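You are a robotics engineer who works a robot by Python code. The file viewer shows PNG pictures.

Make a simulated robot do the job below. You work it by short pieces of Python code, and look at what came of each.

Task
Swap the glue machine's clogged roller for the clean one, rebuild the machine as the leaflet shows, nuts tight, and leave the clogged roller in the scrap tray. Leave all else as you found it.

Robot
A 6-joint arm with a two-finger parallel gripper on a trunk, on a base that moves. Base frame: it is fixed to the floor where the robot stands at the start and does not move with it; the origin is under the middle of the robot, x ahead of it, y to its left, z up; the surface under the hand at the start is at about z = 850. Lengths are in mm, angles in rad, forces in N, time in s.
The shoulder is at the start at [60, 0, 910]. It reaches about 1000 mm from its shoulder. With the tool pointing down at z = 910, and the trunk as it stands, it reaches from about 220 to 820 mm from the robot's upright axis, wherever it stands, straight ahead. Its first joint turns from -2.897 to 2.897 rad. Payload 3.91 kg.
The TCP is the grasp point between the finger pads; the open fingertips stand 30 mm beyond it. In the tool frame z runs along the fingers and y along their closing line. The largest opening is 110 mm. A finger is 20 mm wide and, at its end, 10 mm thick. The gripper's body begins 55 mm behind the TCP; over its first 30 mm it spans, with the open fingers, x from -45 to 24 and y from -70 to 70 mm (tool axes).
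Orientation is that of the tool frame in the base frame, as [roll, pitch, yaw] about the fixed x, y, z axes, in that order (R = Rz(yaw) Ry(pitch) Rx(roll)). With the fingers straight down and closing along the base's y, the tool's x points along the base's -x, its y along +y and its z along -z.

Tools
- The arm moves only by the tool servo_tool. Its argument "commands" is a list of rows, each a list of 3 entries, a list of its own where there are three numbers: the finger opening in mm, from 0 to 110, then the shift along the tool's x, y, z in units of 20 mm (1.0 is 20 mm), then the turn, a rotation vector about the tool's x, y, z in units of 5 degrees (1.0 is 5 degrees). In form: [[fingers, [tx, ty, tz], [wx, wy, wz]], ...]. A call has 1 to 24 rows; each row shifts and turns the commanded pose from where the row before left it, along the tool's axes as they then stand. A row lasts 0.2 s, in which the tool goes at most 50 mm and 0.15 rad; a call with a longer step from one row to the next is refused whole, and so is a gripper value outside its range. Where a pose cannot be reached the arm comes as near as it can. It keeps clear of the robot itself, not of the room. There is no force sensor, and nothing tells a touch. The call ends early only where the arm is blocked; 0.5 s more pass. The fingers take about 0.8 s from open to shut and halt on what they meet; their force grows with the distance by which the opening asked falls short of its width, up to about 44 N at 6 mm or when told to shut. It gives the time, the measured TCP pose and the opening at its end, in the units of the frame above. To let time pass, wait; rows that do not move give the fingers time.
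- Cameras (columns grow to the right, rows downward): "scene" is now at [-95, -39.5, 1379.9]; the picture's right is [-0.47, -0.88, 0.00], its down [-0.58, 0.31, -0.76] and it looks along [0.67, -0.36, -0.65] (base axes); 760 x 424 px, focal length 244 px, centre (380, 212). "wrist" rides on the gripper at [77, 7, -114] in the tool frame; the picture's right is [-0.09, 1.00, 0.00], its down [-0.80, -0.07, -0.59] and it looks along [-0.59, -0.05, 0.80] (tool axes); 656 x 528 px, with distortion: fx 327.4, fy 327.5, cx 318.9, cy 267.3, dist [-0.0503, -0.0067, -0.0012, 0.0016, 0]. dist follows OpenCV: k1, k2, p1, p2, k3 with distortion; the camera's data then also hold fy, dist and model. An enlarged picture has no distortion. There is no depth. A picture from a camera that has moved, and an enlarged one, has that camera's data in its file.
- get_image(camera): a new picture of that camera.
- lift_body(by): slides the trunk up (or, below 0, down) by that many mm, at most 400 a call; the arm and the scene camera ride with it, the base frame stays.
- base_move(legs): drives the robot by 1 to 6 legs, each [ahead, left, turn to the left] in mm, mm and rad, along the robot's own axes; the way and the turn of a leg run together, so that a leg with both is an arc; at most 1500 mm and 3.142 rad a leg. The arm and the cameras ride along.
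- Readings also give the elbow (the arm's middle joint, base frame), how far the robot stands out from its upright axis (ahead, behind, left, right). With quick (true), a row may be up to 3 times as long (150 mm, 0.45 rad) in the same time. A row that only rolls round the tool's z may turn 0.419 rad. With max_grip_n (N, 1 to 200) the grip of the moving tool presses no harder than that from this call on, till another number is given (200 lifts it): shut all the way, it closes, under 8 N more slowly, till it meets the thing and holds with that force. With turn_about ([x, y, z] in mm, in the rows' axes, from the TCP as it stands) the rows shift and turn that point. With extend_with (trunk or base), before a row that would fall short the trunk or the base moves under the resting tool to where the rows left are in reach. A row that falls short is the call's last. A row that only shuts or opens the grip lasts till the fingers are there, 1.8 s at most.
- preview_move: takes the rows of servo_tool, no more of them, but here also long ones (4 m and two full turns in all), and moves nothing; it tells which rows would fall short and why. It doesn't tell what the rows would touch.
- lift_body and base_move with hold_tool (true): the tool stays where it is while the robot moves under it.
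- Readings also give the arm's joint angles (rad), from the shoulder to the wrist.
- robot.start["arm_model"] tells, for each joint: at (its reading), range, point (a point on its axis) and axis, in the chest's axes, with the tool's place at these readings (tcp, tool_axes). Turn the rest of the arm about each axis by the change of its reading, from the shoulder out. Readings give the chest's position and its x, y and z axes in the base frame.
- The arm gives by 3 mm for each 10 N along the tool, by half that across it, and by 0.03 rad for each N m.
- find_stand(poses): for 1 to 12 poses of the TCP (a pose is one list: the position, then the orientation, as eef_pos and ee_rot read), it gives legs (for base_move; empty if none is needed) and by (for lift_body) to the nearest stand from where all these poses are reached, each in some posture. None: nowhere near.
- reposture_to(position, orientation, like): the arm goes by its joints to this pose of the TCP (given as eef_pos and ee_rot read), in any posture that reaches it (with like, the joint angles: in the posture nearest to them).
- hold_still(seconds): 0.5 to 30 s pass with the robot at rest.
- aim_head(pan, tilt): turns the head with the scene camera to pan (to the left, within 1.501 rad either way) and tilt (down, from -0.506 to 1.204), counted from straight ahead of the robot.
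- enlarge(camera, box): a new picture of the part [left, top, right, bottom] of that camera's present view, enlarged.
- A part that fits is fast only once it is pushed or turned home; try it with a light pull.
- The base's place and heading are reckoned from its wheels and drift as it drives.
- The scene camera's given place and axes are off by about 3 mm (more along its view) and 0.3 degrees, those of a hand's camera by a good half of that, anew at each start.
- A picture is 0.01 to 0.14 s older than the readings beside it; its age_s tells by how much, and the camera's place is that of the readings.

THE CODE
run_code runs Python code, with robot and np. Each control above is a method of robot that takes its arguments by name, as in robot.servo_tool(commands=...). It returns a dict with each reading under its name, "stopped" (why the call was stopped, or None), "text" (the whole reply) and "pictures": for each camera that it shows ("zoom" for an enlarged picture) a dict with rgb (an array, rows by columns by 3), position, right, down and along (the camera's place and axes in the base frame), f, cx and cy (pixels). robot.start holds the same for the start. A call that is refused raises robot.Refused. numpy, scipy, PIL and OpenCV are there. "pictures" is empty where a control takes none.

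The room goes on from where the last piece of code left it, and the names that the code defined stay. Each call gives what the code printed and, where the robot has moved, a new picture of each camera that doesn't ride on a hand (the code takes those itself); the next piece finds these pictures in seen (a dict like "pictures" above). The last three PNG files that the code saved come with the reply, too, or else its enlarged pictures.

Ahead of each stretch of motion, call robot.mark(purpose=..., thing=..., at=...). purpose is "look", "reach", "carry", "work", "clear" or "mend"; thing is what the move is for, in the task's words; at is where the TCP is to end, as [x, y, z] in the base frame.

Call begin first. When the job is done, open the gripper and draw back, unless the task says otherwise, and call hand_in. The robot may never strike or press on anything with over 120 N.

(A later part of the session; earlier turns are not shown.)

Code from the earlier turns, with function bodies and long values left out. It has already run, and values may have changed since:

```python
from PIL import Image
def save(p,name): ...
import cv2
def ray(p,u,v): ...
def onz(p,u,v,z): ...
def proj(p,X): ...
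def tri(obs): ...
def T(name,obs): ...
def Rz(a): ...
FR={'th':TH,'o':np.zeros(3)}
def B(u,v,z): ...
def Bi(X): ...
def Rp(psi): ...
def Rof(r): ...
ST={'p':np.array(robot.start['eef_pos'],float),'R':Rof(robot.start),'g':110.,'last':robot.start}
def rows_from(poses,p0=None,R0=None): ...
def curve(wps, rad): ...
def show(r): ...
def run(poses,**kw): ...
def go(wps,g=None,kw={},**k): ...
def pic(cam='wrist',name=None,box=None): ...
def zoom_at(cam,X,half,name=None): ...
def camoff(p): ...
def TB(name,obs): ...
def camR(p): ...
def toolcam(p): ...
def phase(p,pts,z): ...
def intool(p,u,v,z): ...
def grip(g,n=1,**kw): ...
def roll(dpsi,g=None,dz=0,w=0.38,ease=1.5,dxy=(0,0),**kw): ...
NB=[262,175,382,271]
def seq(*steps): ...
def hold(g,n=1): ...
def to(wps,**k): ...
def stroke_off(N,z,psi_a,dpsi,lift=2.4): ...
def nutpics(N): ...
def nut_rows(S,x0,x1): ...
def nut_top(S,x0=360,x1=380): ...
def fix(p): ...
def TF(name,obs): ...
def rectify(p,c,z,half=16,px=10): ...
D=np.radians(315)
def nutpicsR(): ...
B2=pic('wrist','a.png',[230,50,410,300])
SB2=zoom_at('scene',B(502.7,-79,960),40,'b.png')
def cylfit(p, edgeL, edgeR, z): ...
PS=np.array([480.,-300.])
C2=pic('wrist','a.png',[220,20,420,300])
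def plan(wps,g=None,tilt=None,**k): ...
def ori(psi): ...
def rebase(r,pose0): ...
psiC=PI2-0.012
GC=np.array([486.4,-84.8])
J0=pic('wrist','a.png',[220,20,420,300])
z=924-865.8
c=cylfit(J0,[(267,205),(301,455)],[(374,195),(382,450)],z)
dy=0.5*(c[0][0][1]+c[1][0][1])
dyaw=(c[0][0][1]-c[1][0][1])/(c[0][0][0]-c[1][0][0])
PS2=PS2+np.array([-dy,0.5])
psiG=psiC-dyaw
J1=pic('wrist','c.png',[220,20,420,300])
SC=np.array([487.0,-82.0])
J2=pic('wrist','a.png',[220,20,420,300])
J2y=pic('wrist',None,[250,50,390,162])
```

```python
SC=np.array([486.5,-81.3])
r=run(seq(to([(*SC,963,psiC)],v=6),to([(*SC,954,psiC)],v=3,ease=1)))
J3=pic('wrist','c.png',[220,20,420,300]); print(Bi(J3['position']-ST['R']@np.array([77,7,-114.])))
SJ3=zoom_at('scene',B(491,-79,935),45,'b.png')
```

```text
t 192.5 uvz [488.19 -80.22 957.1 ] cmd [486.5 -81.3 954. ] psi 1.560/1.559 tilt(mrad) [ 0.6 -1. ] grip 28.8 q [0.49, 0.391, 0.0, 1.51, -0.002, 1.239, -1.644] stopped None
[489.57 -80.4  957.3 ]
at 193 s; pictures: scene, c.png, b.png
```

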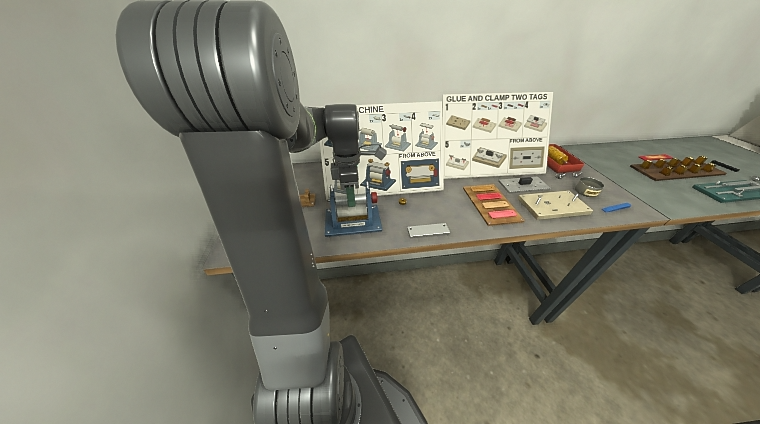

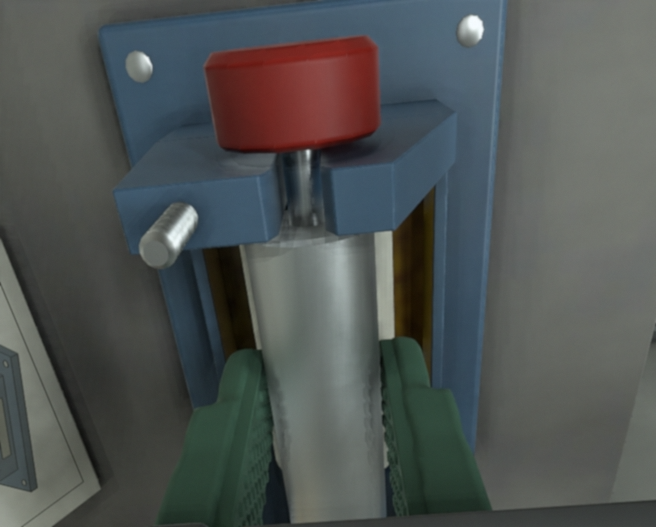

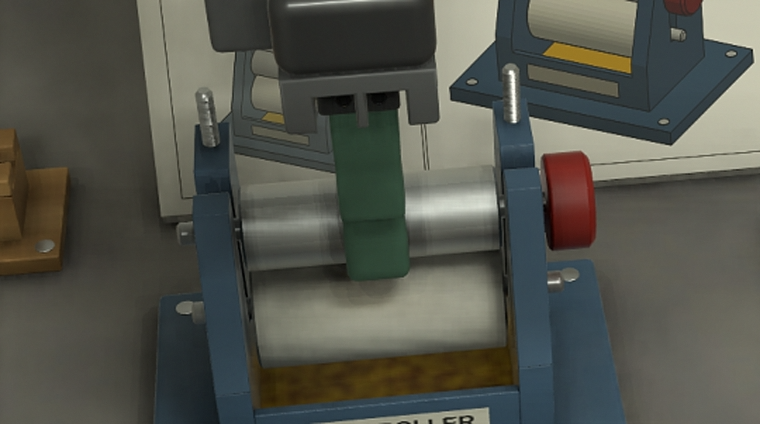

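```python
robot.mark(purpose='clear',thing='steel roller',at=list(B(*SC,1020)))
r=grip(44)
J4=pic('wrist',None,[220,20,420,300])
PB2=np.array([410.3,-301.0])
robot.mark(purpose='reach',thing='top bar',at=list(B(*PB2,880)))
r=run(seq(to([(*SC,1035,psiC),(*PB2,1025,psiC),(*PB2,900,psiG)],g=54,v=42,rad=[35,55],gspan=(0.4,1))))
K0=pic('wrist','a.png',[230,50,410,300]); K0y=pic('wrist','b.png',[245,60,365,156]); K0x=pic('wrist','c.png',[270,235,380,323]); print(Bi(K0['position']-ST['R']@np.array([77,7,-114.])))
```

```text
t 193.3 uvz [488.39 -79.69 955.6 ] cmd [486.5 -81.3 954. ] psi 1.559/1.559 tilt(mrad) [-4.6 -3.9] grip 44.0 q [0.489, 0.393, 0.0, 1.511, -0.005, 1.239, -1.639] stopped None
t 196.1 uvz [ 411.59 -299.8   901.4 ] cmd [ 410.3 -301.   900. ] psi 1.553/1.553 tilt(mrad) [-2.7 -6. ] grip 53.6 q [0.998, 0.527, 0.0, 1.489, -0.007, 1.124, -2.14] stopped None
[ 413.21 -298.91  900.8 ]
at 196 s; pictures: scene, a.png, b.png, c.png
```

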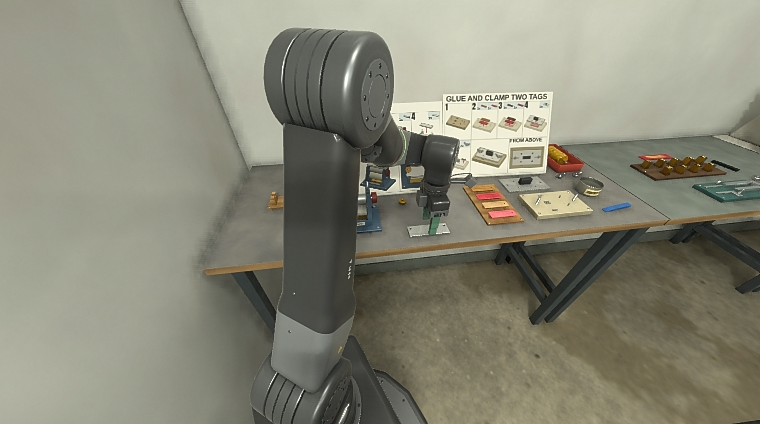

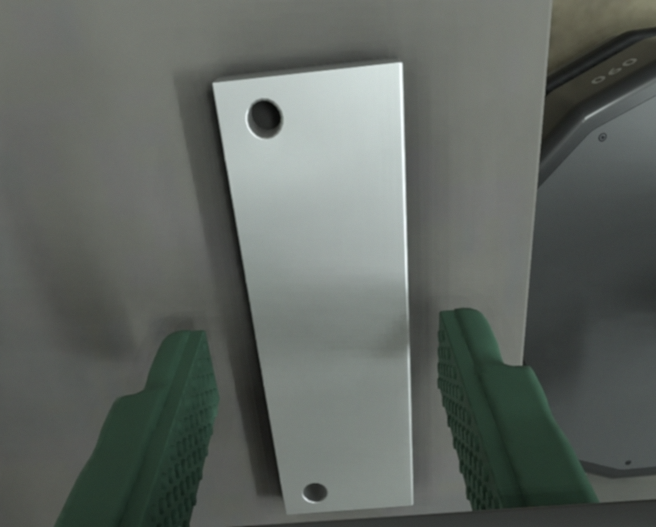

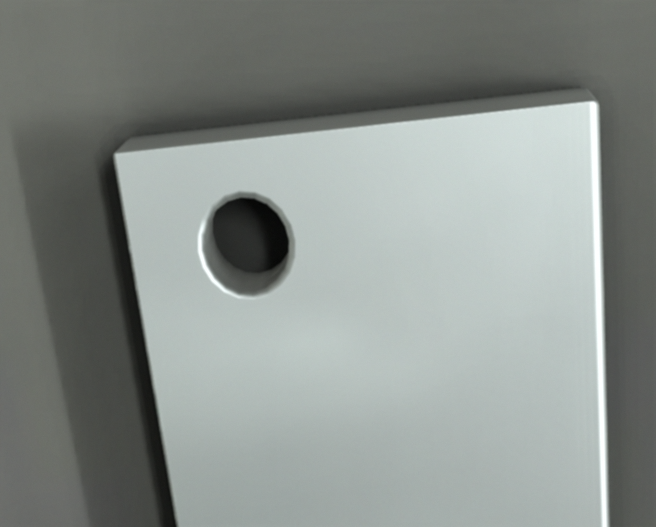

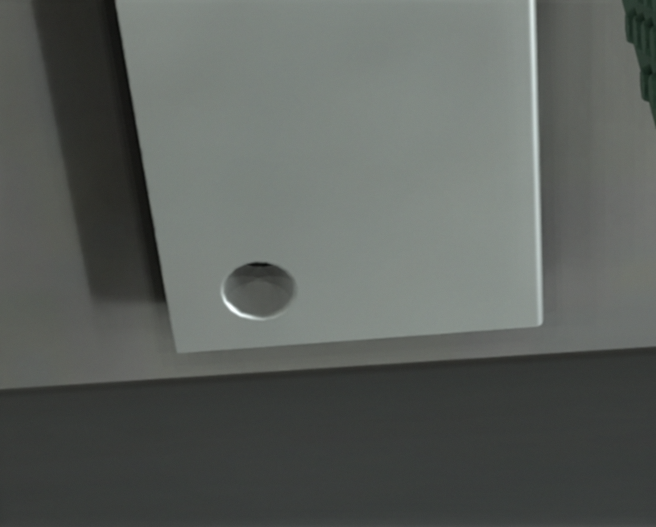

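```python
z=901-857.8
h1=intool(K0y,246.5,244.5,z);h2=intool(K0x,259,291,z); print(h1,h2,np.linalg.norm(h1-h2))
cs=[intool(K0y,114,155,z),intool(K0y,600,101,z),intool(K0x,177,353,z),intool(K0x,543,326,z)]; print(cs); cc=np.mean(cs,0); dyaw=(h1[1]-h2[1])/(h1[0]-h2[0]); print(cc,dyaw)
PB2=PB2+np.array([-cc[1],-(cc[0]+1.0)]); psiK=psiG-dyaw*0.7
r=run(seq(to([(*PB2,879,psiK)],v=8),hold(0)))
K1=pic('wrist','c.png',[230,50,410,300]); print(Bi(K1['position']-ST['R']@np.array([77,7,-114.])))
BC=np.array([499.3,-80.5])
robot.mark(purpose='carry',thing='top bar',at=list(B(501,-80,987)))
r=run(seq(to([(*PB2,1032,psiC),(*BC,1032,psiC),(*BC,1011,psiC)],v=38,rad=[50,10],ease=2)))
K2=pic('wrist','a.png',[230,50,410,300]); K2y=pic('wrist',None,[235,45,355,141]); print(Bi(K2['position']-ST['R']@np.array([77,7,-114.])))
SK2=zoom_at('scene',B(502.7,-79,975),40,'b.png')
```

```text
[50.77 -8.41 43.2 ] [-52.14  -7.78  43.2 ] 102.91547485092805
[array([ 58.21, -18.16,  43.2 ]), array([58.53, 21.08, 43.2 ]), array([-59.9 , -17.39,  43.2 ]), array([-59.59,  21.78,  43.2 ])]
[-0.69  1.83 43.2 ] -0.006118189005320959
t 198.5 uvz [ 410.31 -300.14  881.7 ] cmd [ 408.47 -301.31  879.  ] psi 1.558/1.558 tilt(mrad) [-4.7 -5.9] grip 39.0 q [1.002, 0.553, 0.0, 1.511, -0.007, 1.075, -2.15] stopped None
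[ 412.27 -301.44  881.9 ]
t 201.5 uvz [ 500.96  -78.19 1012.4 ] cmd [ 499.3  -80.5 1011. ] psi 1.560/1.559 tilt(mrad) [-5.6 -3.9] grip 39.0 q [0.482, 0.368, 0.0, 1.377, -0.005, 1.4, -1.634] stopped None
[ 502.03  -77.2  1012.1 ]
at 202 s; pictures: scene, c.png, a.png, b.png
```

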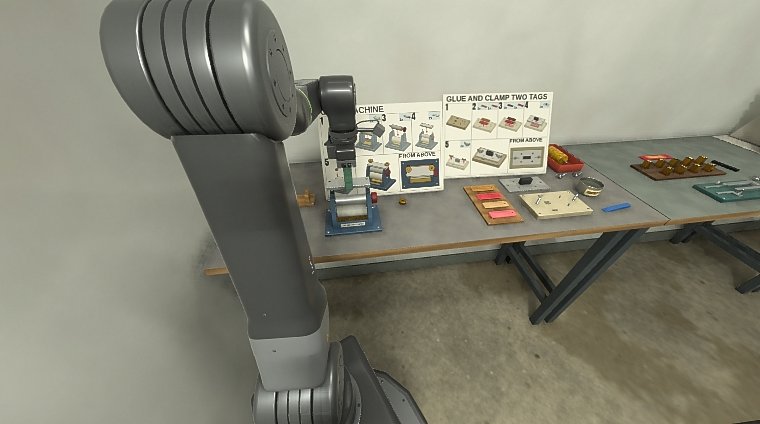

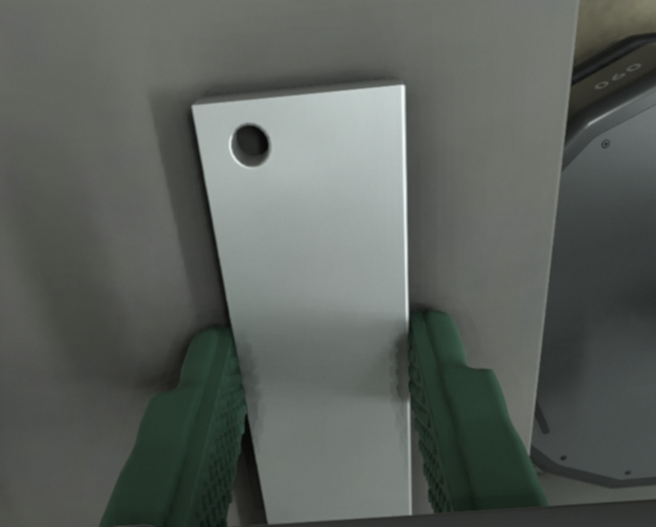

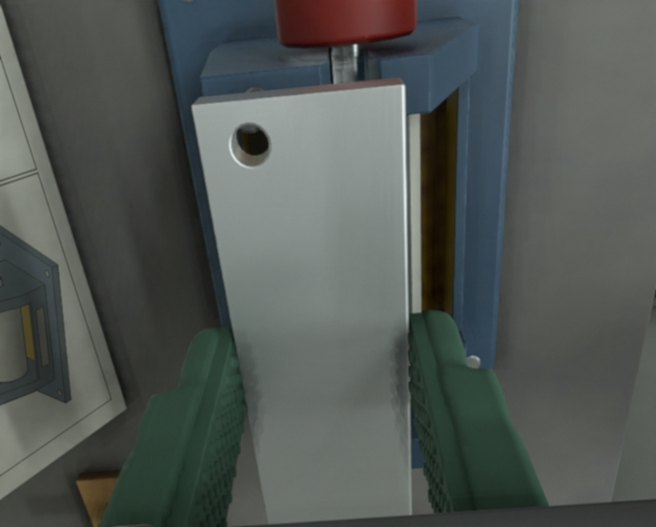

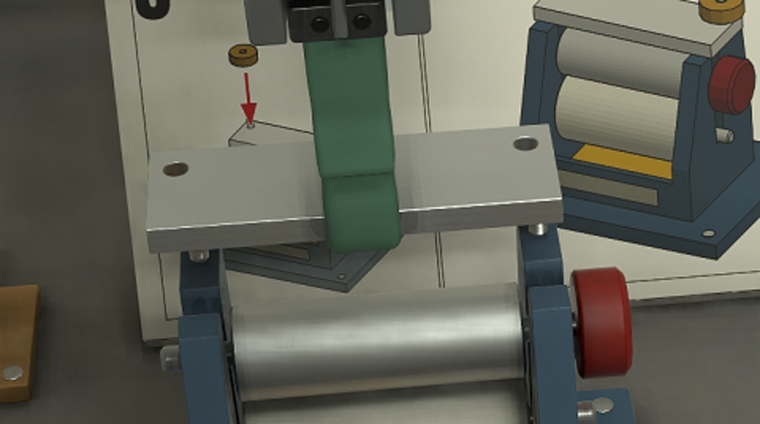

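```python
K2w=pic('wrist','a.png',[260,55,380,151])
print('hole now',intool(K2,250,145.5,23.7),'hole before',intool(B2,248,139,22.5))
print('slot corners now',intool(K2,324,63,55.7),intool(K2,380,58,55.7),intool(K2,432,54,55.7),intool(K2,201,79,55.7))
for nm,S,pts in (('before',SB2,[(190,128),(537,103),(201,214),(538,188)]),('now',SK2,[(176,169),(525,144),(199,252),(538,228)])):
    zt=989.2 if nm=='before' else 988.6
    print(nm,[Bi(onz(S,*pts[i],zt))[:2]-Bi(onz(S,*pts[i+2],956.5))[:2] for i in (0,1)])
```

```text
hole now [49.57 -9.92 23.7 ] hole before [50.94 -9.97 22.5 ]
slot corners now [58.56  4.94 55.7 ] [58.43 17.2  55.7 ] [58.18 28.51 55.7 ] [ 57.91 -22.52  55.7 ]
before [array([-1.34, -0.8 ]), array([-1.61, -0.45])]
now [array([-1.89,  2.6 ]), array([-1.12,  2.96])]
at 202 s; pictures: a.png
```

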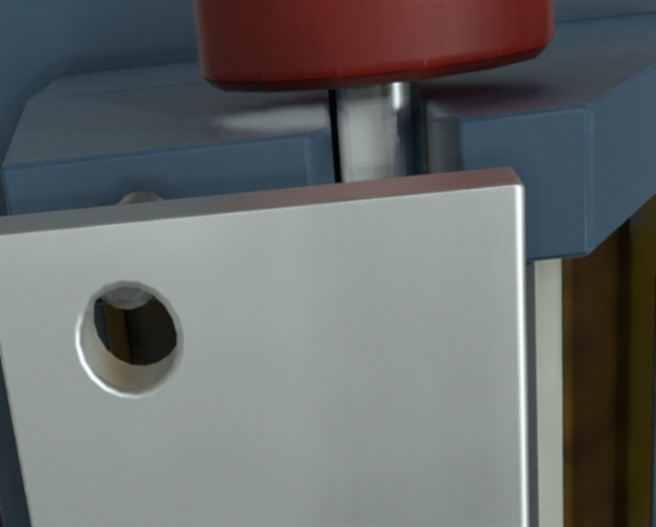

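```python
a,b=intool(K2w,307,137,55.7),intool(K2w,459,119,55.7); stud=0.5*(a+b)+np.array([-5.7,-21.45,0]); hole=intool(K2w,130,339.5,23.7); print(a,b,stud,hole,intool(K2w,140,192,55.7))
d=stud-hole; print(d)
BC=BC+np.array([-d[1],-d[0]]); print(BC)
r=run(seq(to([(*BC,1009.5,psiC)],v=3,ease=1)))
K3w=pic('wrist','a.png',[260,55,380,151]); print(Bi(K3w['position']-ST['R']@np.array([77,7,-114.])))
SK3=zoom_at('scene',B(502.7,-79,975),40,'b.png')
```

```text
[58.07  3.99 55.7 ] [58.25 17.09 55.7 ] [ 52.46 -10.91  55.7 ] [49.57 -9.82 23.7 ] [ 55.2  -10.97  55.7 ]
[ 2.89 -1.09 32.  ]
[500.39 -83.39]
t 202.4 uvz [ 503.13  -80.4  1010.8 ] cmd [ 500.39  -83.39 1009.5 ] psi 1.560/1.559 tilt(mrad) [-5.6 -3.9] grip 39.0 q [0.489, 0.375, 0.0, 1.372, -0.005, 1.398, -1.641] stopped None
[ 504.81  -80.02 1010.5 ]
at 202 s; pictures: scene, a.png, b.png
```

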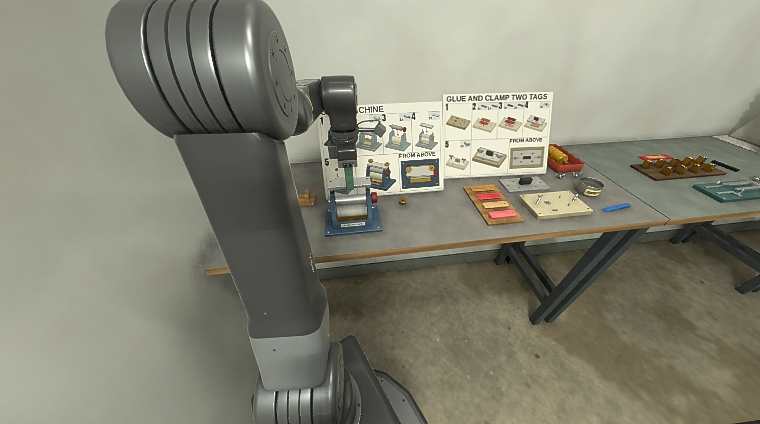

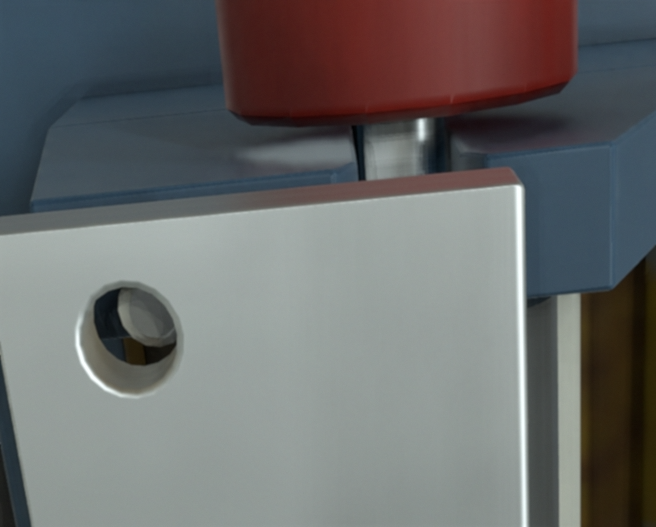

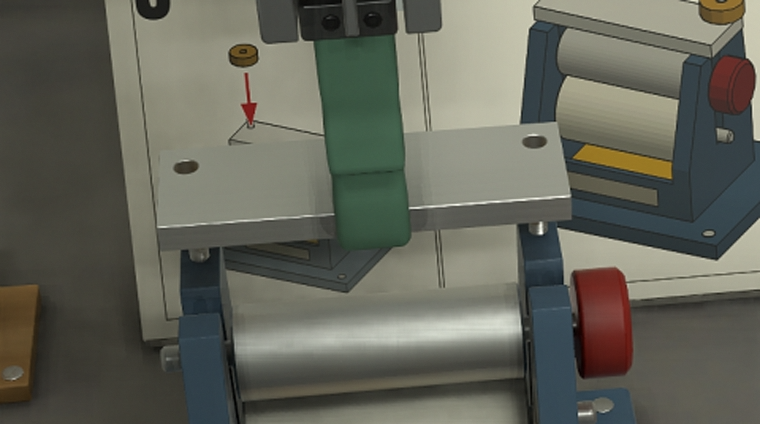

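```python
print(intool(K3w,158,309,33.4)-intool(K3w,130,339.5,23.7))
BC=BC+np.array([-1.1,-0.3])
r=run(seq(to([(*BC,1008.5,psiC)],v=3,ease=1),to([(*BC,1002,psiC)],v=2,ease=1)))
K4w=pic('wrist','a.png',[260,55,380,151]); print(Bi(K4w['position']-ST['R']@np.array([77,7,-114.])))
SK4=zoom_at('scene',B(502.7,-79,975),40,'b.png')
```

```text
[0.15 1.37 9.7 ]
t 204.9 uvz [ 501.87  -81.5  1004.2 ] cmd [ 499.29  -83.69 1002.  ] psi 1.561/1.559 tilt(mrad) [-2.6 -2. ] grip 39.0 q [0.492, 0.38, 0.0, 1.388, -0.002, 1.377, -1.646] stopped None
[ 504.32  -79.91 1002.9 ]
at 205 s; pictures: scene, a.png, b.png
```

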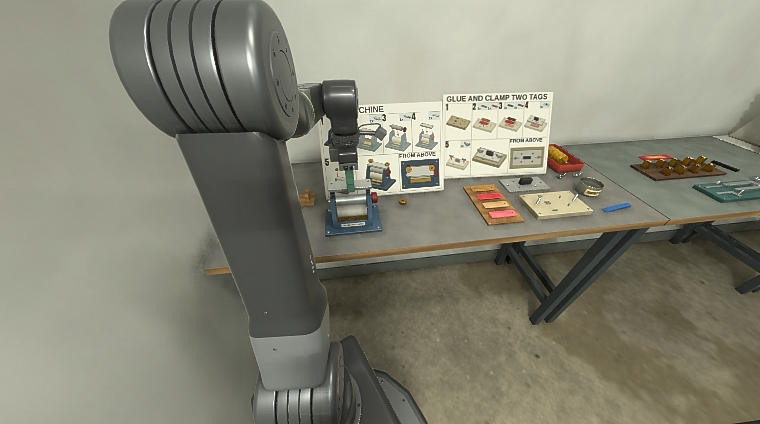

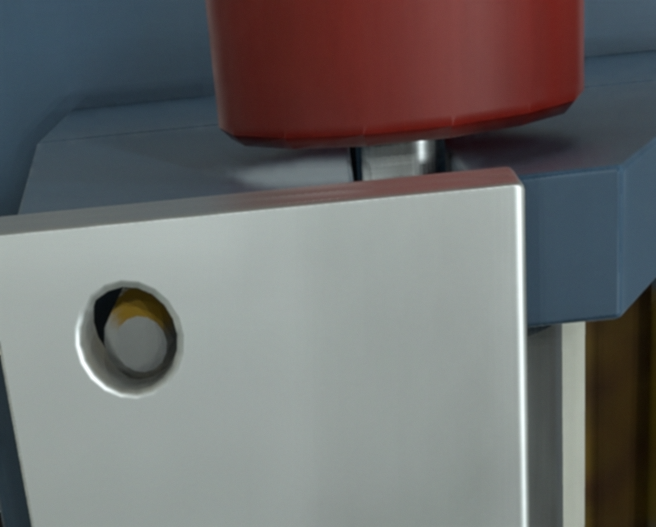

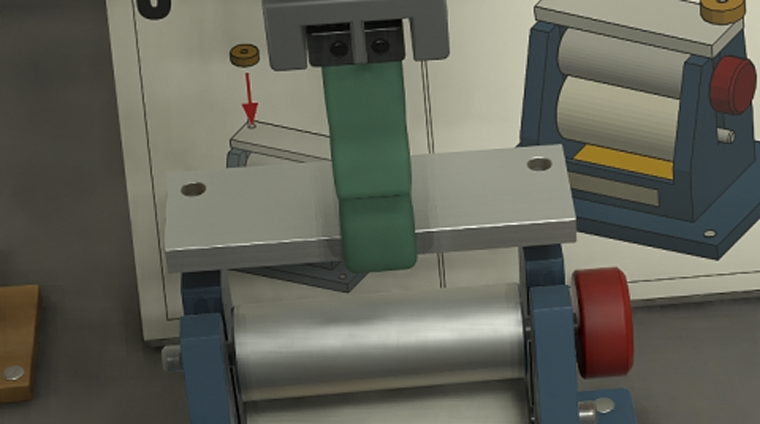

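```python
BC=BC+np.array([-0.2,0.4])
r=run(seq(to([(*BC,985,psiC)],v=3,ease=1)))
K5w=pic('wrist','c.png',[230,50,410,300]); print(Bi(K5w['position']-ST['R']@np.array([77,7,-114.])))
robot.mark(purpose='clear',thing='top bar',at=list(B(*BC,1025)))
r=grip(52)
K6w=pic('wrist','a.png',[230,50,410,300])
SK6=zoom_at('scene',B(502.7,-79,960),40,'b.png')
```

```text
t 206.6 uvz [501.2  -80.49 987.8 ] cmd [499.09 -83.29 985.  ] psi 1.561/1.559 tilt(mrad) [-2.6 -4. ] grip 39.0 q [0.492, 0.393, 0.0, 1.417, -0.003, 1.335, -1.644] stopped None
[503.16 -81.73 987.5 ]
t 207.4 uvz [501.31 -81.97 985.6 ] cmd [499.09 -83.29 985.  ] psi 1.561/1.559 tilt(mrad) [-3.6 -4. ] grip 52.1 q [0.494, 0.394, 0.0, 1.419, -0.005, 1.332, -1.646] stopped None
at 207 s; pictures: scene, c.png, a.png, b.png
```

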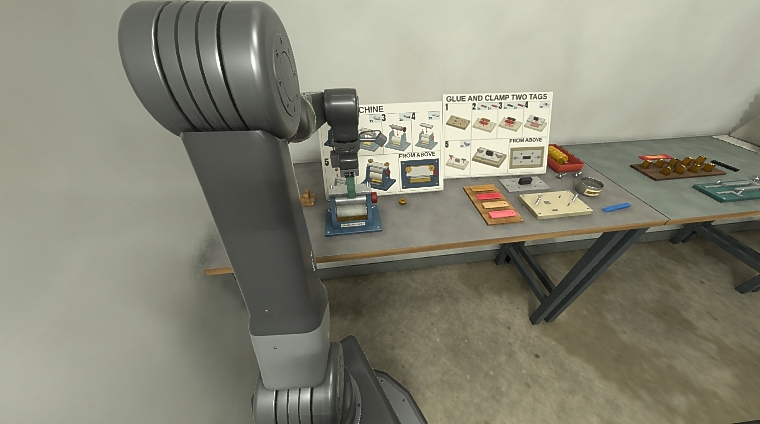

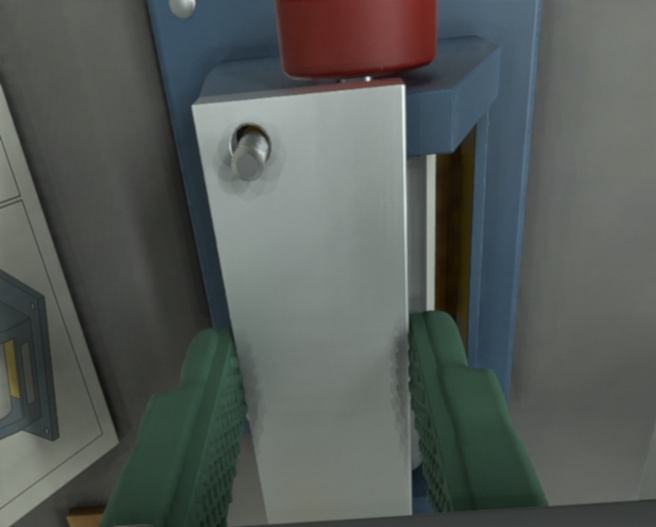

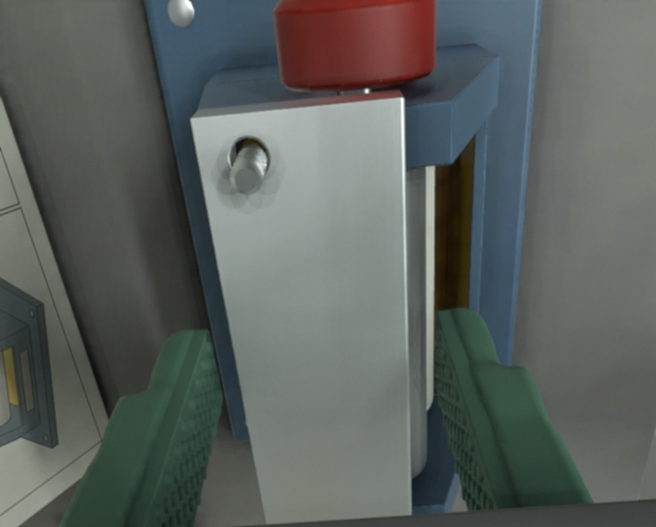

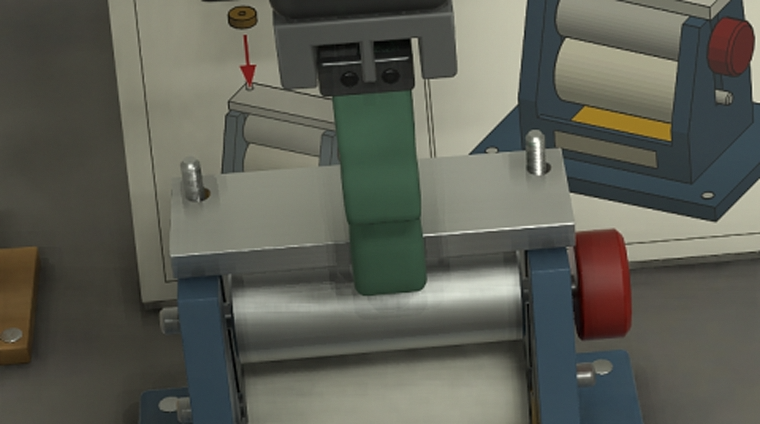

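```python
PR2=np.array([550.8,-252.3]); psiN=1.845
robot.mark(purpose='reach',thing='right nut',at=list(B(*PR2,883)))
r=run(seq(to([(*BC,1035,psiC),(*PR2,1020,psiN),(*PR2,900,psiN)],g=40,v=42,rad=[22,50],gspan=(0.3,1))))
M0=zoom_at('wrist',B(*PR2,862),60,'a.png'); print(Bi(M0['position']-ST['R']@np.array([77,7,-114.])))
```

```text
t 209.9 uvz [ 553.66 -251.46  901.7 ] cmd [ 550.8 -252.3  900. ] psi 1.842/1.845 tilt(mrad) [-4.2 -2.2] grip 40.1 q [0.792, 0.705, 0.0, 1.19, -0.005, 1.246, -2.225] stopped None
[ 554.11 -250.33  901.3 ]
at 210 s; pictures: scene, a.png
```

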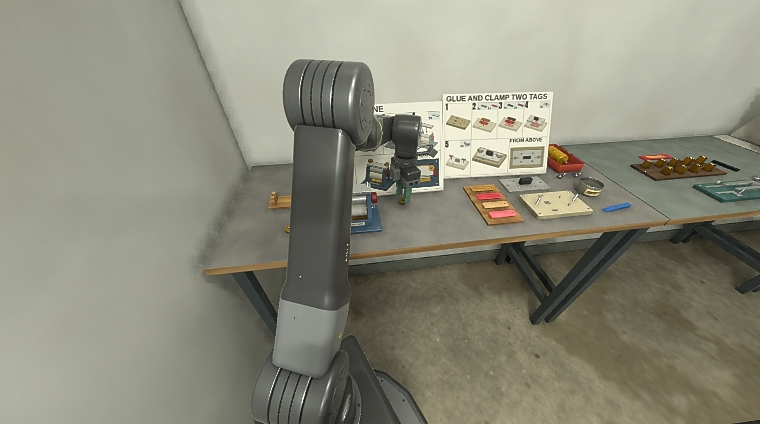

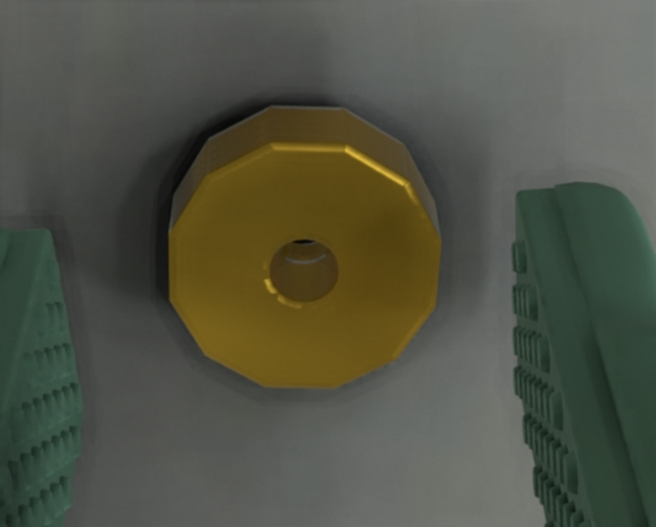

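```python
def tool2bench(d): return (Rz(-FR['th'])@ST['R']@np.array(d,float))
c=intool(M0,304,270.5,901.5-862.6); print(c, np.linalg.norm(intool(M0,270,270.5,38.9)-intool(M0,338.5,270.5,38.9)))
d=tool2bench([c[0],c[1],0]); print(d)
PR2=PR2+d[:2]
r=run(seq(to([(*PR2,881.3,psiN)],v=8),hold(0)))
M1=pic('wrist','c.png',NB); print(Bi(M1['position']-ST['R']@np.array([77,7,-114.])))
NR2=np.array([509.3,-133.0]); psiE=2.71
robot.mark(purpose='carry',thing='right nut',at=list(B(511.3,-131,1002)))
r=run(seq(to([(*PR2,1045,2.2),(*NR2,1048,psiE)],v=40,rad=[60],ease=2)))
M2=pic('wrist','a.png',[262,145,382,271]); print(Bi(M2['position']-ST['R']@np.array([77,7,-114.])))
SM2=zoom_at('scene',B(511.9,-130,995),30,'b.png')
```

```text
[-0.71  1.06 38.9 ] 6.520182760397559
[-1.21  0.39  0.  ]
t 211.6 uvz [ 550.33 -250.85  882.3 ] cmd [ 549.59 -251.91  881.3 ] psi 1.843/1.845 tilt(mrad) [-7.6 -1.1] grip 23.9 q [0.792, 0.724, 0.0, 1.218, -0.005, 1.203, -2.225] stopped None
[ 553.8  -251.12  882.3 ]
t 214.1 uvz [ 510.74 -132.35 1049.9 ] cmd [ 509.3 -133.  1048. ] psi 2.710/2.710 tilt(mrad) [-3.7 -5.6] grip 23.9 q [0.593, 0.401, 0.0, 1.227, -0.007, 1.515, -2.897] stopped None
[ 512.99 -130.12 1048.8 ]
at 214 s; pictures: scene, c.png, a.png, b.png
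```

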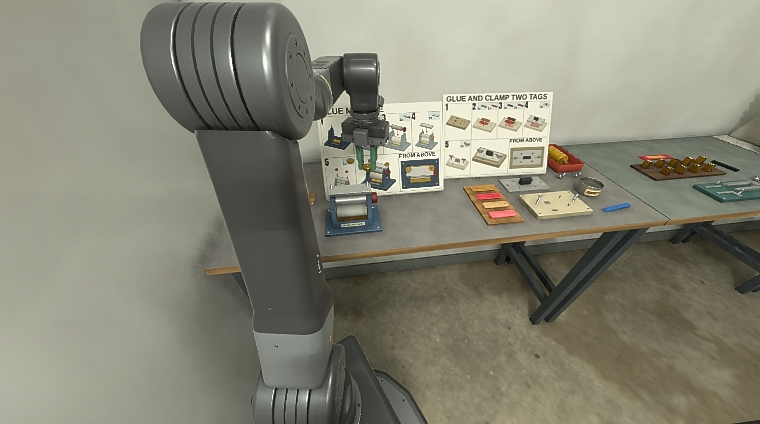

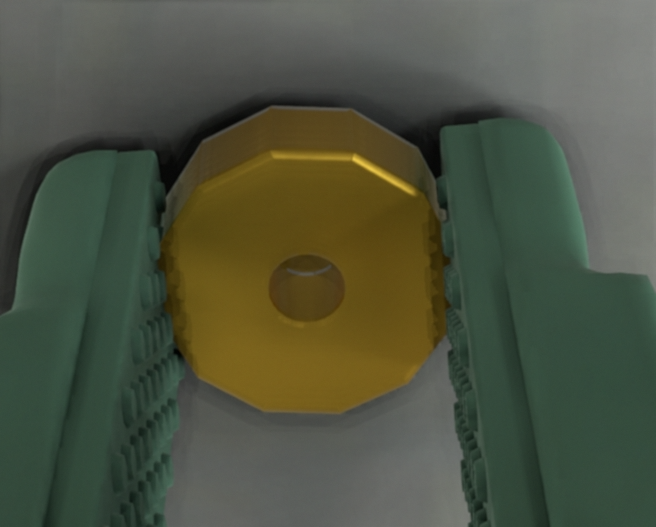

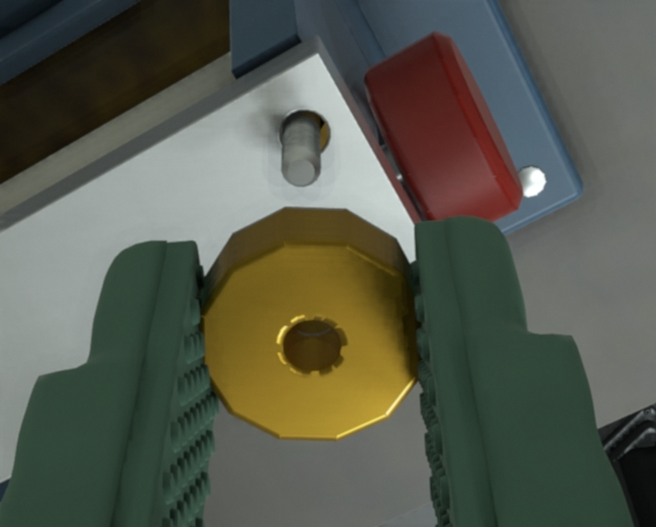

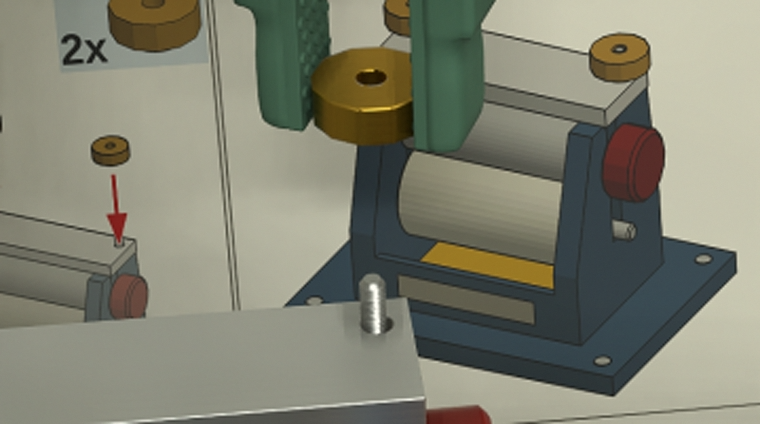

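```python
nutc=intool(M1,307,288,19.8); st=intool(M2,300,172,72); cor=intool(M2,320,53,84.8); print(nutc,st,cor,st-cor)
OFFC=(st-cor)[:2]
print(Bi(onz(fix(M2),300,172,977.3)))
d=tool2bench([*(st-nutc)[:2],0]); print(d)
NR2=NR2+d[:2]
r=run(seq(to([(*NR2,1010.5,psiE)],v=12)))
M3=pic('wrist','a.png',NB); print(Bi(M3['position']-ST['R']@np.array([77,7,-114.])))
SM3=zoom_at('scene',B(511.9,-130,985),30,'b.png')
```

```text
[ 0.55 -0.07 19.8 ] [-0.21 -1.96 72.  ] [12.45  2.07 84.8 ] [-12.65  -4.03 -12.8 ]
[ 512.04 -130.19  977.3 ]
[0.11 2.03 0.  ]
t 215.4 uvz [ 512.69 -131.81 1012.4 ] cmd [ 509.41 -130.97 1010.5 ] psi 2.710/2.710 tilt(mrad) [-3.7 -5.6] grip 23.9 q [0.59, 0.424, 0.0, 1.302, -0.009, 1.415, -2.892] stopped None
[ 515.09 -129.19 1011.4 ]
at 215 s; pictures: scene, a.png, b.png
```

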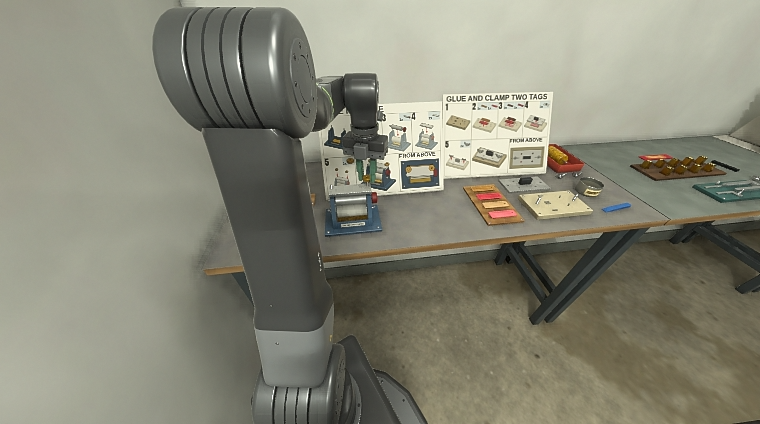

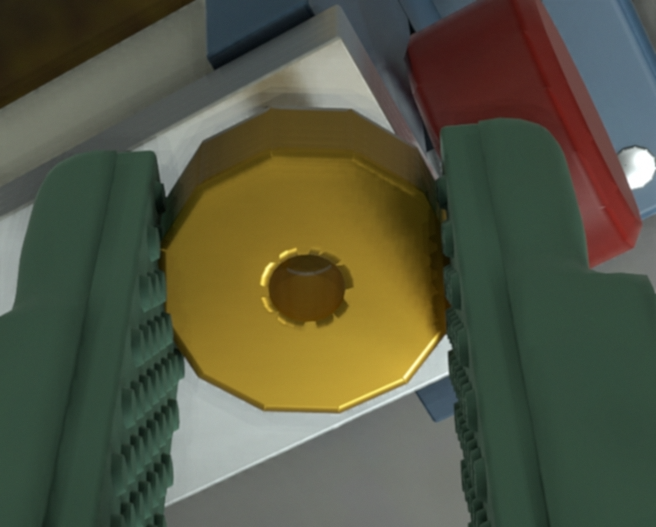

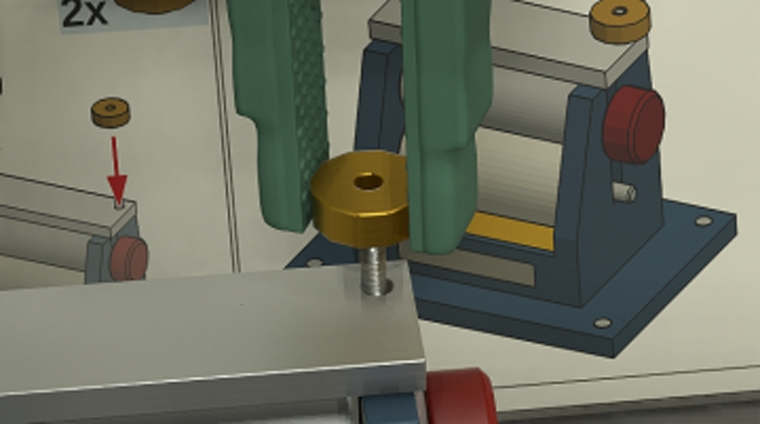

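```python
def nut_offset(W,cor_uv,offc_b,nutc,S,tip_uv,nut_uv,stud_b):
    # returns nut-top position relative to the stud tip (bench axes)
    Rt=W['R']; Rb=Rz(-FR['th'])@Rt
    o,dw=ray(toolcam(W),*cor_uv)
    # corner in tool = o+s*dw ; nut - stud = Rb@(nutc - o - s*dw) - offc_b
    A0=Rb@(nutc-o)-offc_b; A1=-Rb@dw
    os_,d1=ray(S,*tip_uv); t=(977.3-os_[2])/d1[2]; tip=os_+d1*t
    _,d2=ray(S,*nut_uv); M=Rz(-FR['th'])
    B0_=M@(os_-tip); B1_=M@d2
    sol=np.linalg.lstsq(np.c_[A1,-B1_],B0_-A0,rcond=None)[0]
    return A0+A1*sol[0],B0_+B1_*sol[1]
offc_b=Rz(-FR['th'])@M2['R']@(st-cor)
print(nut_offset(M3,(342,38),offc_b,nutc,SM3,(372,241),(368.5,181),None))
print(intool(M3,342,38,47.5)[:2]+OFFC-nutc[:2])
def side(ims,name,sc=1):
    Image.fromarray(np.hstack([cv2.resize(i,None,fx=sc,fy=sc,interpolation=cv2.INTER_CUBIC) for i in ims])).save(name)
side([SM2['rgb'][250:360,320:430],SM3['rgb'][212:322,320:430],SM3['rgb'][130:240,320:430]],'a.png',4)
print(SM2['cx'],SM2['cy'],SM3['cx'],SM3['cy'])
```

```text
(array([ 1.67, -0.38, 15.06]), array([ 1.74,  0.09, 15.12]))
[-1.59  0.26]
532.0 661.7 532.0 623.7
at 215 s; pictures: a.png
```

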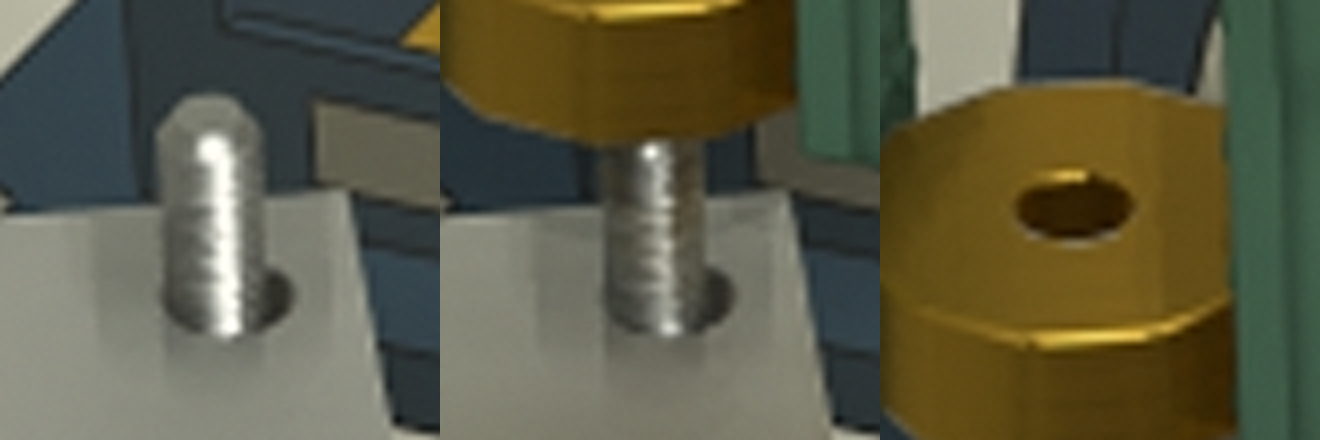

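```python
NR2=NR2+np.array([-1.7,0.0])
r=run(seq(to([(*NR2,1009.7,psiE)],v=3,ease=1)))
M4=pic('wrist','a.png',NB); print(Bi(M4['position']-ST['R']@np.array([77,7,-114.])))
SM4=zoom_at('scene',B(511.9,-130,985),30,'b.png'); print(SM4['cx'],SM4['cy'])
```

```text
t 216.1 uvz [ 510.1 -129.9 1011.6] cmd [ 507.71 -130.97 1009.7 ] psi 2.710/2.710 tilt(mrad) [-3.7 -5.6] grip 23.9 q [0.59, 0.421, 0.0, 1.307, -0.009, 1.415, -2.892] stopped None
[ 512.24 -128.92 1011.5 ]
532.0 623.7
at 216 s; pictures: scene, a.png, b.png
```

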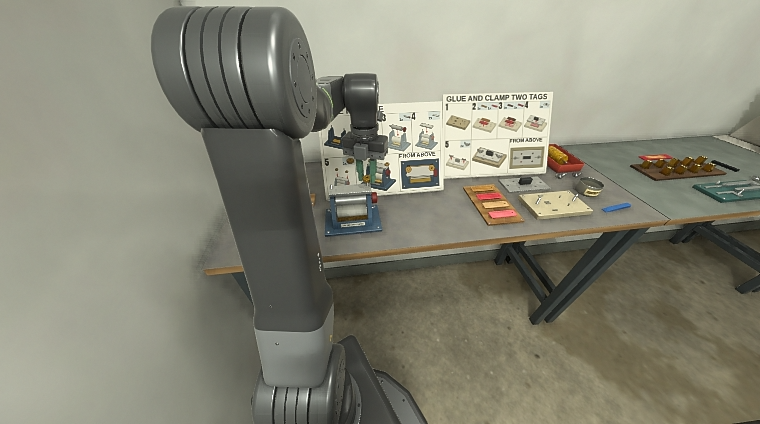

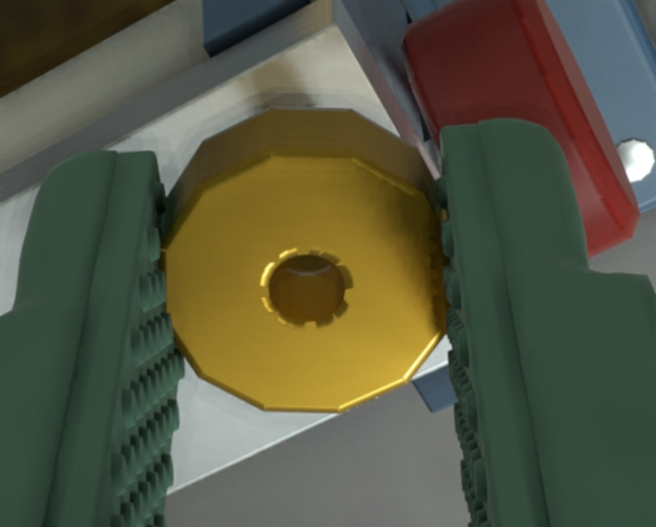

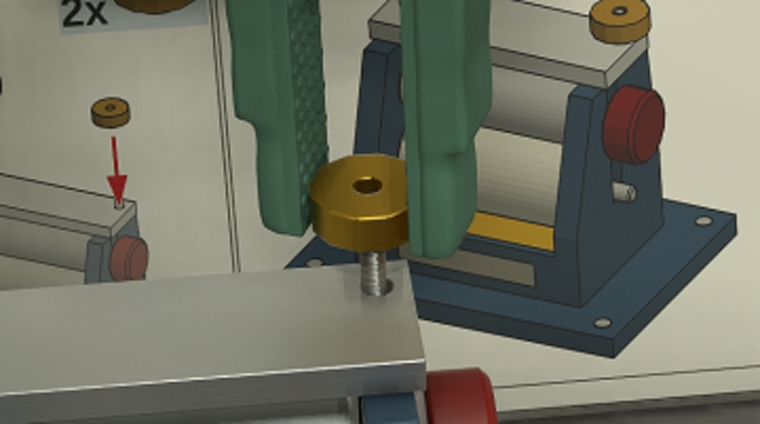

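```python
o1=nut_offset(M4,(335,25),offc_b,nutc,SM4,(373.2,240.3),(367.5,185.3),None); print(o1)
NR2=NR2+np.array([-0.3,-0.3])
robot.mark(purpose='work',thing='right nut',at=list(B(511.3,-131,998)))
r=run(seq(to([(*NR2,998.0,psiE)],v=1.8,ease=1)))
M5,SR=nutpicsR(); print(nut_top(SR),SR['cx'],SR['cy'])
```

```text
(array([ 0.1 , -0.26, 14.69]), array([ 0.26,  0.75, 14.81]))
t 217.9 uvz [ 510.27 -131.03 1000.8 ] cmd [ 507.41 -131.27  998.  ] psi 2.709/2.710 tilt(mrad) [-2.7 -8.2] grip 23.9 q [0.59, 0.426, 0.0, 1.33, -0.009, 1.384, -2.89] stopped None
[ 511.33 -130.09 1001.4 ]
195.983242317031 532.0 623.7
at 218 s; pictures: scene, a.png, b.png
```

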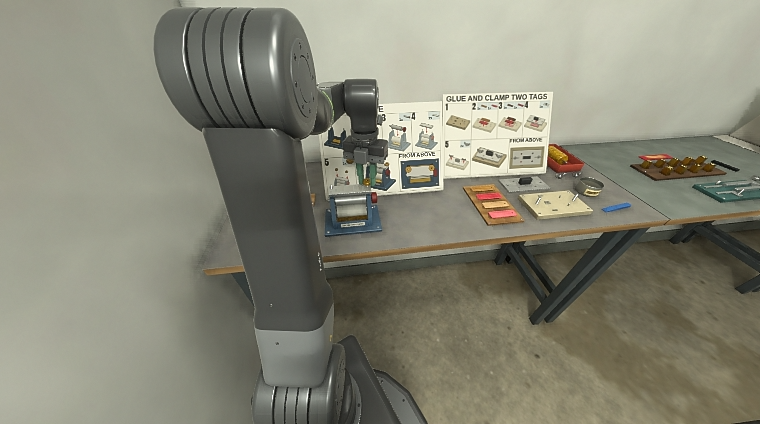

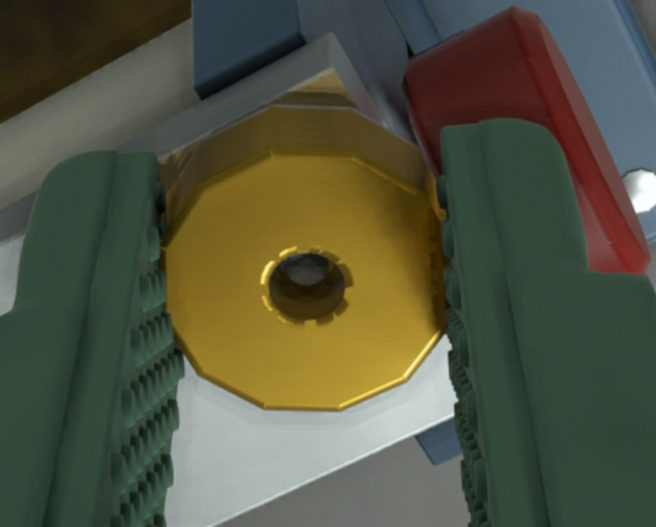

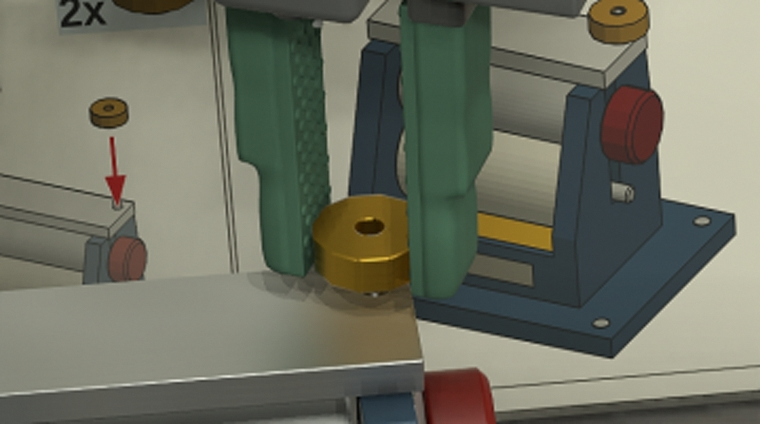

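```python
topsR2=[nut_top(SR)]
r=run(seq(to([(*NR2,996.6,psiE-D)],w=0.3)),quick=True)
M6,SR=nutpicsR(); topsR2.append(nut_top(SR)); print(np.array(topsR2),SR['cx'],SR['cy'])
```

```text
t 222.3 uvz [ 510.24 -129.73 1001.3 ] cmd [ 507.41 -131.27  996.6 ] psi -2.784/-2.788 tilt(mrad) [-2.3 -2.5] grip 23.9 q [0.593, 0.428, 0.0, 1.328, -0.003, 1.384, 2.599] stopped None
[ 513.01 -130.12 1000.6 ]
[195.98 198.57] 532.0 623.7
at 222 s; pictures: scene, a.png, b.png
```

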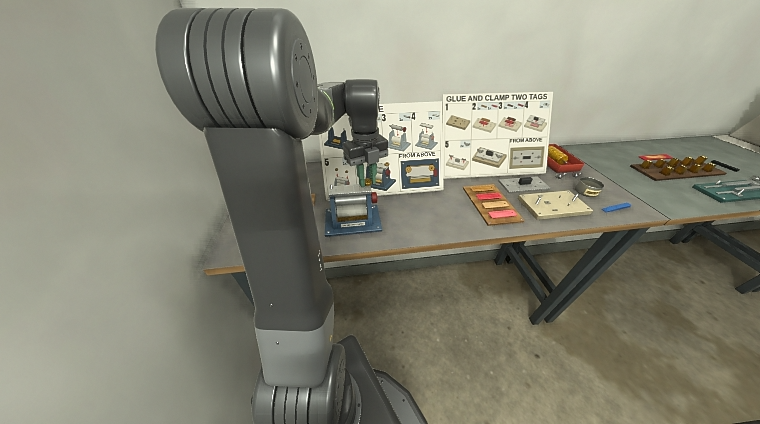

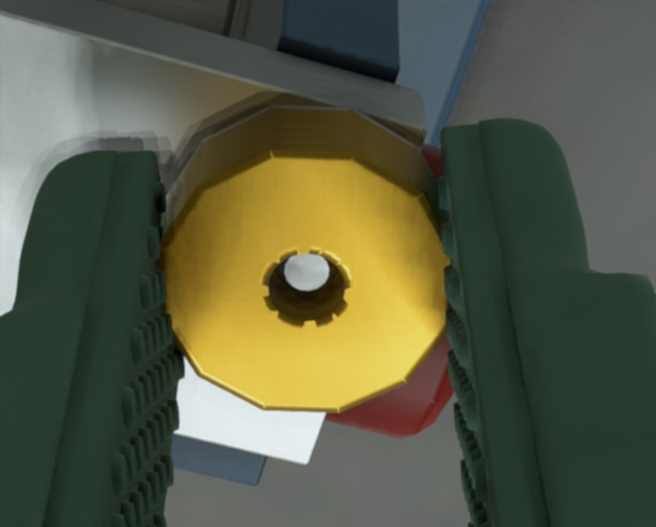

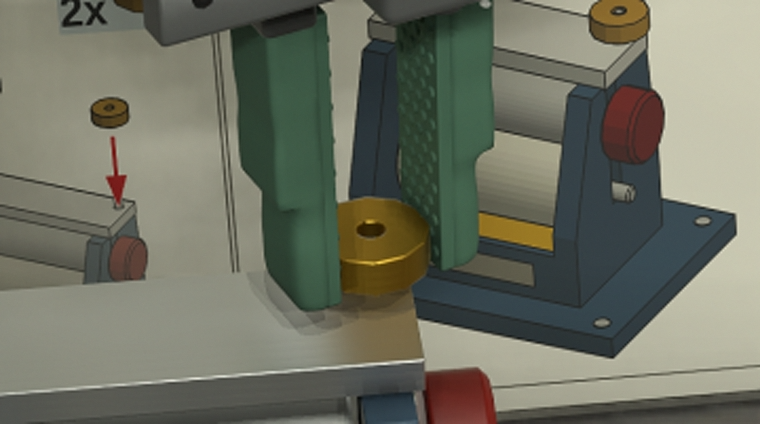

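```python
def stroke_on(N,z,psi_a,dpsi,drop=1.4,w=0.38):
    run(seq(hold(35),to([(*N,z,psi_a)],w=0.42,ease=1.2),hold(0)),quick=True)
    return run(seq(to([(*N,z-drop,psi_a-dpsi)],w=w)),quick=True)
NR2=np.array([507.8,-131.5])
for z in (998.8,997.9):
    r=stroke_on(NR2,z,psiE,D)
    M7,SR=nutpicsR(); topsR2.append(nut_top(SR)); print(np.array(topsR2),SR['cx'],SR['cy'])
    if r['stopped']: break
```

```text
t 226.6 uvz [ 509.06 -130.03 1001.9 ] cmd [ 507.8 -131.5  998.8] psi 2.707/2.710 tilt(mrad) [-7.8 -2.5] grip 23.9 q [0.593, 0.428, 0.0, 1.328, -0.003, 1.391, -2.892] stopped None
t 230.2 uvz [ 508.83 -130.24 1000.5 ] cmd [ 507.8 -131.5  997.4] psi -2.792/-2.788 tilt(mrad) [-4.9 -1.2] grip 23.9 q [0.593, 0.429, 0.0, 1.33, -0.003, 1.388, 2.608] stopped None
[ 510.62 -131.39  998.8 ]
[195.98 198.57 202.16] 532.0 623.7
t 234.5 uvz [ 508.68 -129.65 1000.  ] cmd [ 507.8 -131.5  997.9] psi 2.707/2.710 tilt(mrad) [-4.2 -4.2] grip 23.9 q [0.592, 0.429, 0.0, 1.332, -0.005, 1.384, -2.89] stopped None
t 238.1 uvz [ 510.   -130.92  999.7 ] cmd [ 507.8 -131.5  996.5] psi -2.790/-2.788 tilt(mrad) [-4.1 -3.2] grip 23.9 q [0.593, 0.429, 0.0, 1.333, -0.003, 1.382, 2.604] stopped None
[ 511.6  -130.63  996.7 ]
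[195.98 198.57 202.16 205.01] 532.0 623.7
at 238 s; pictures: scene, a.png, b.png
```

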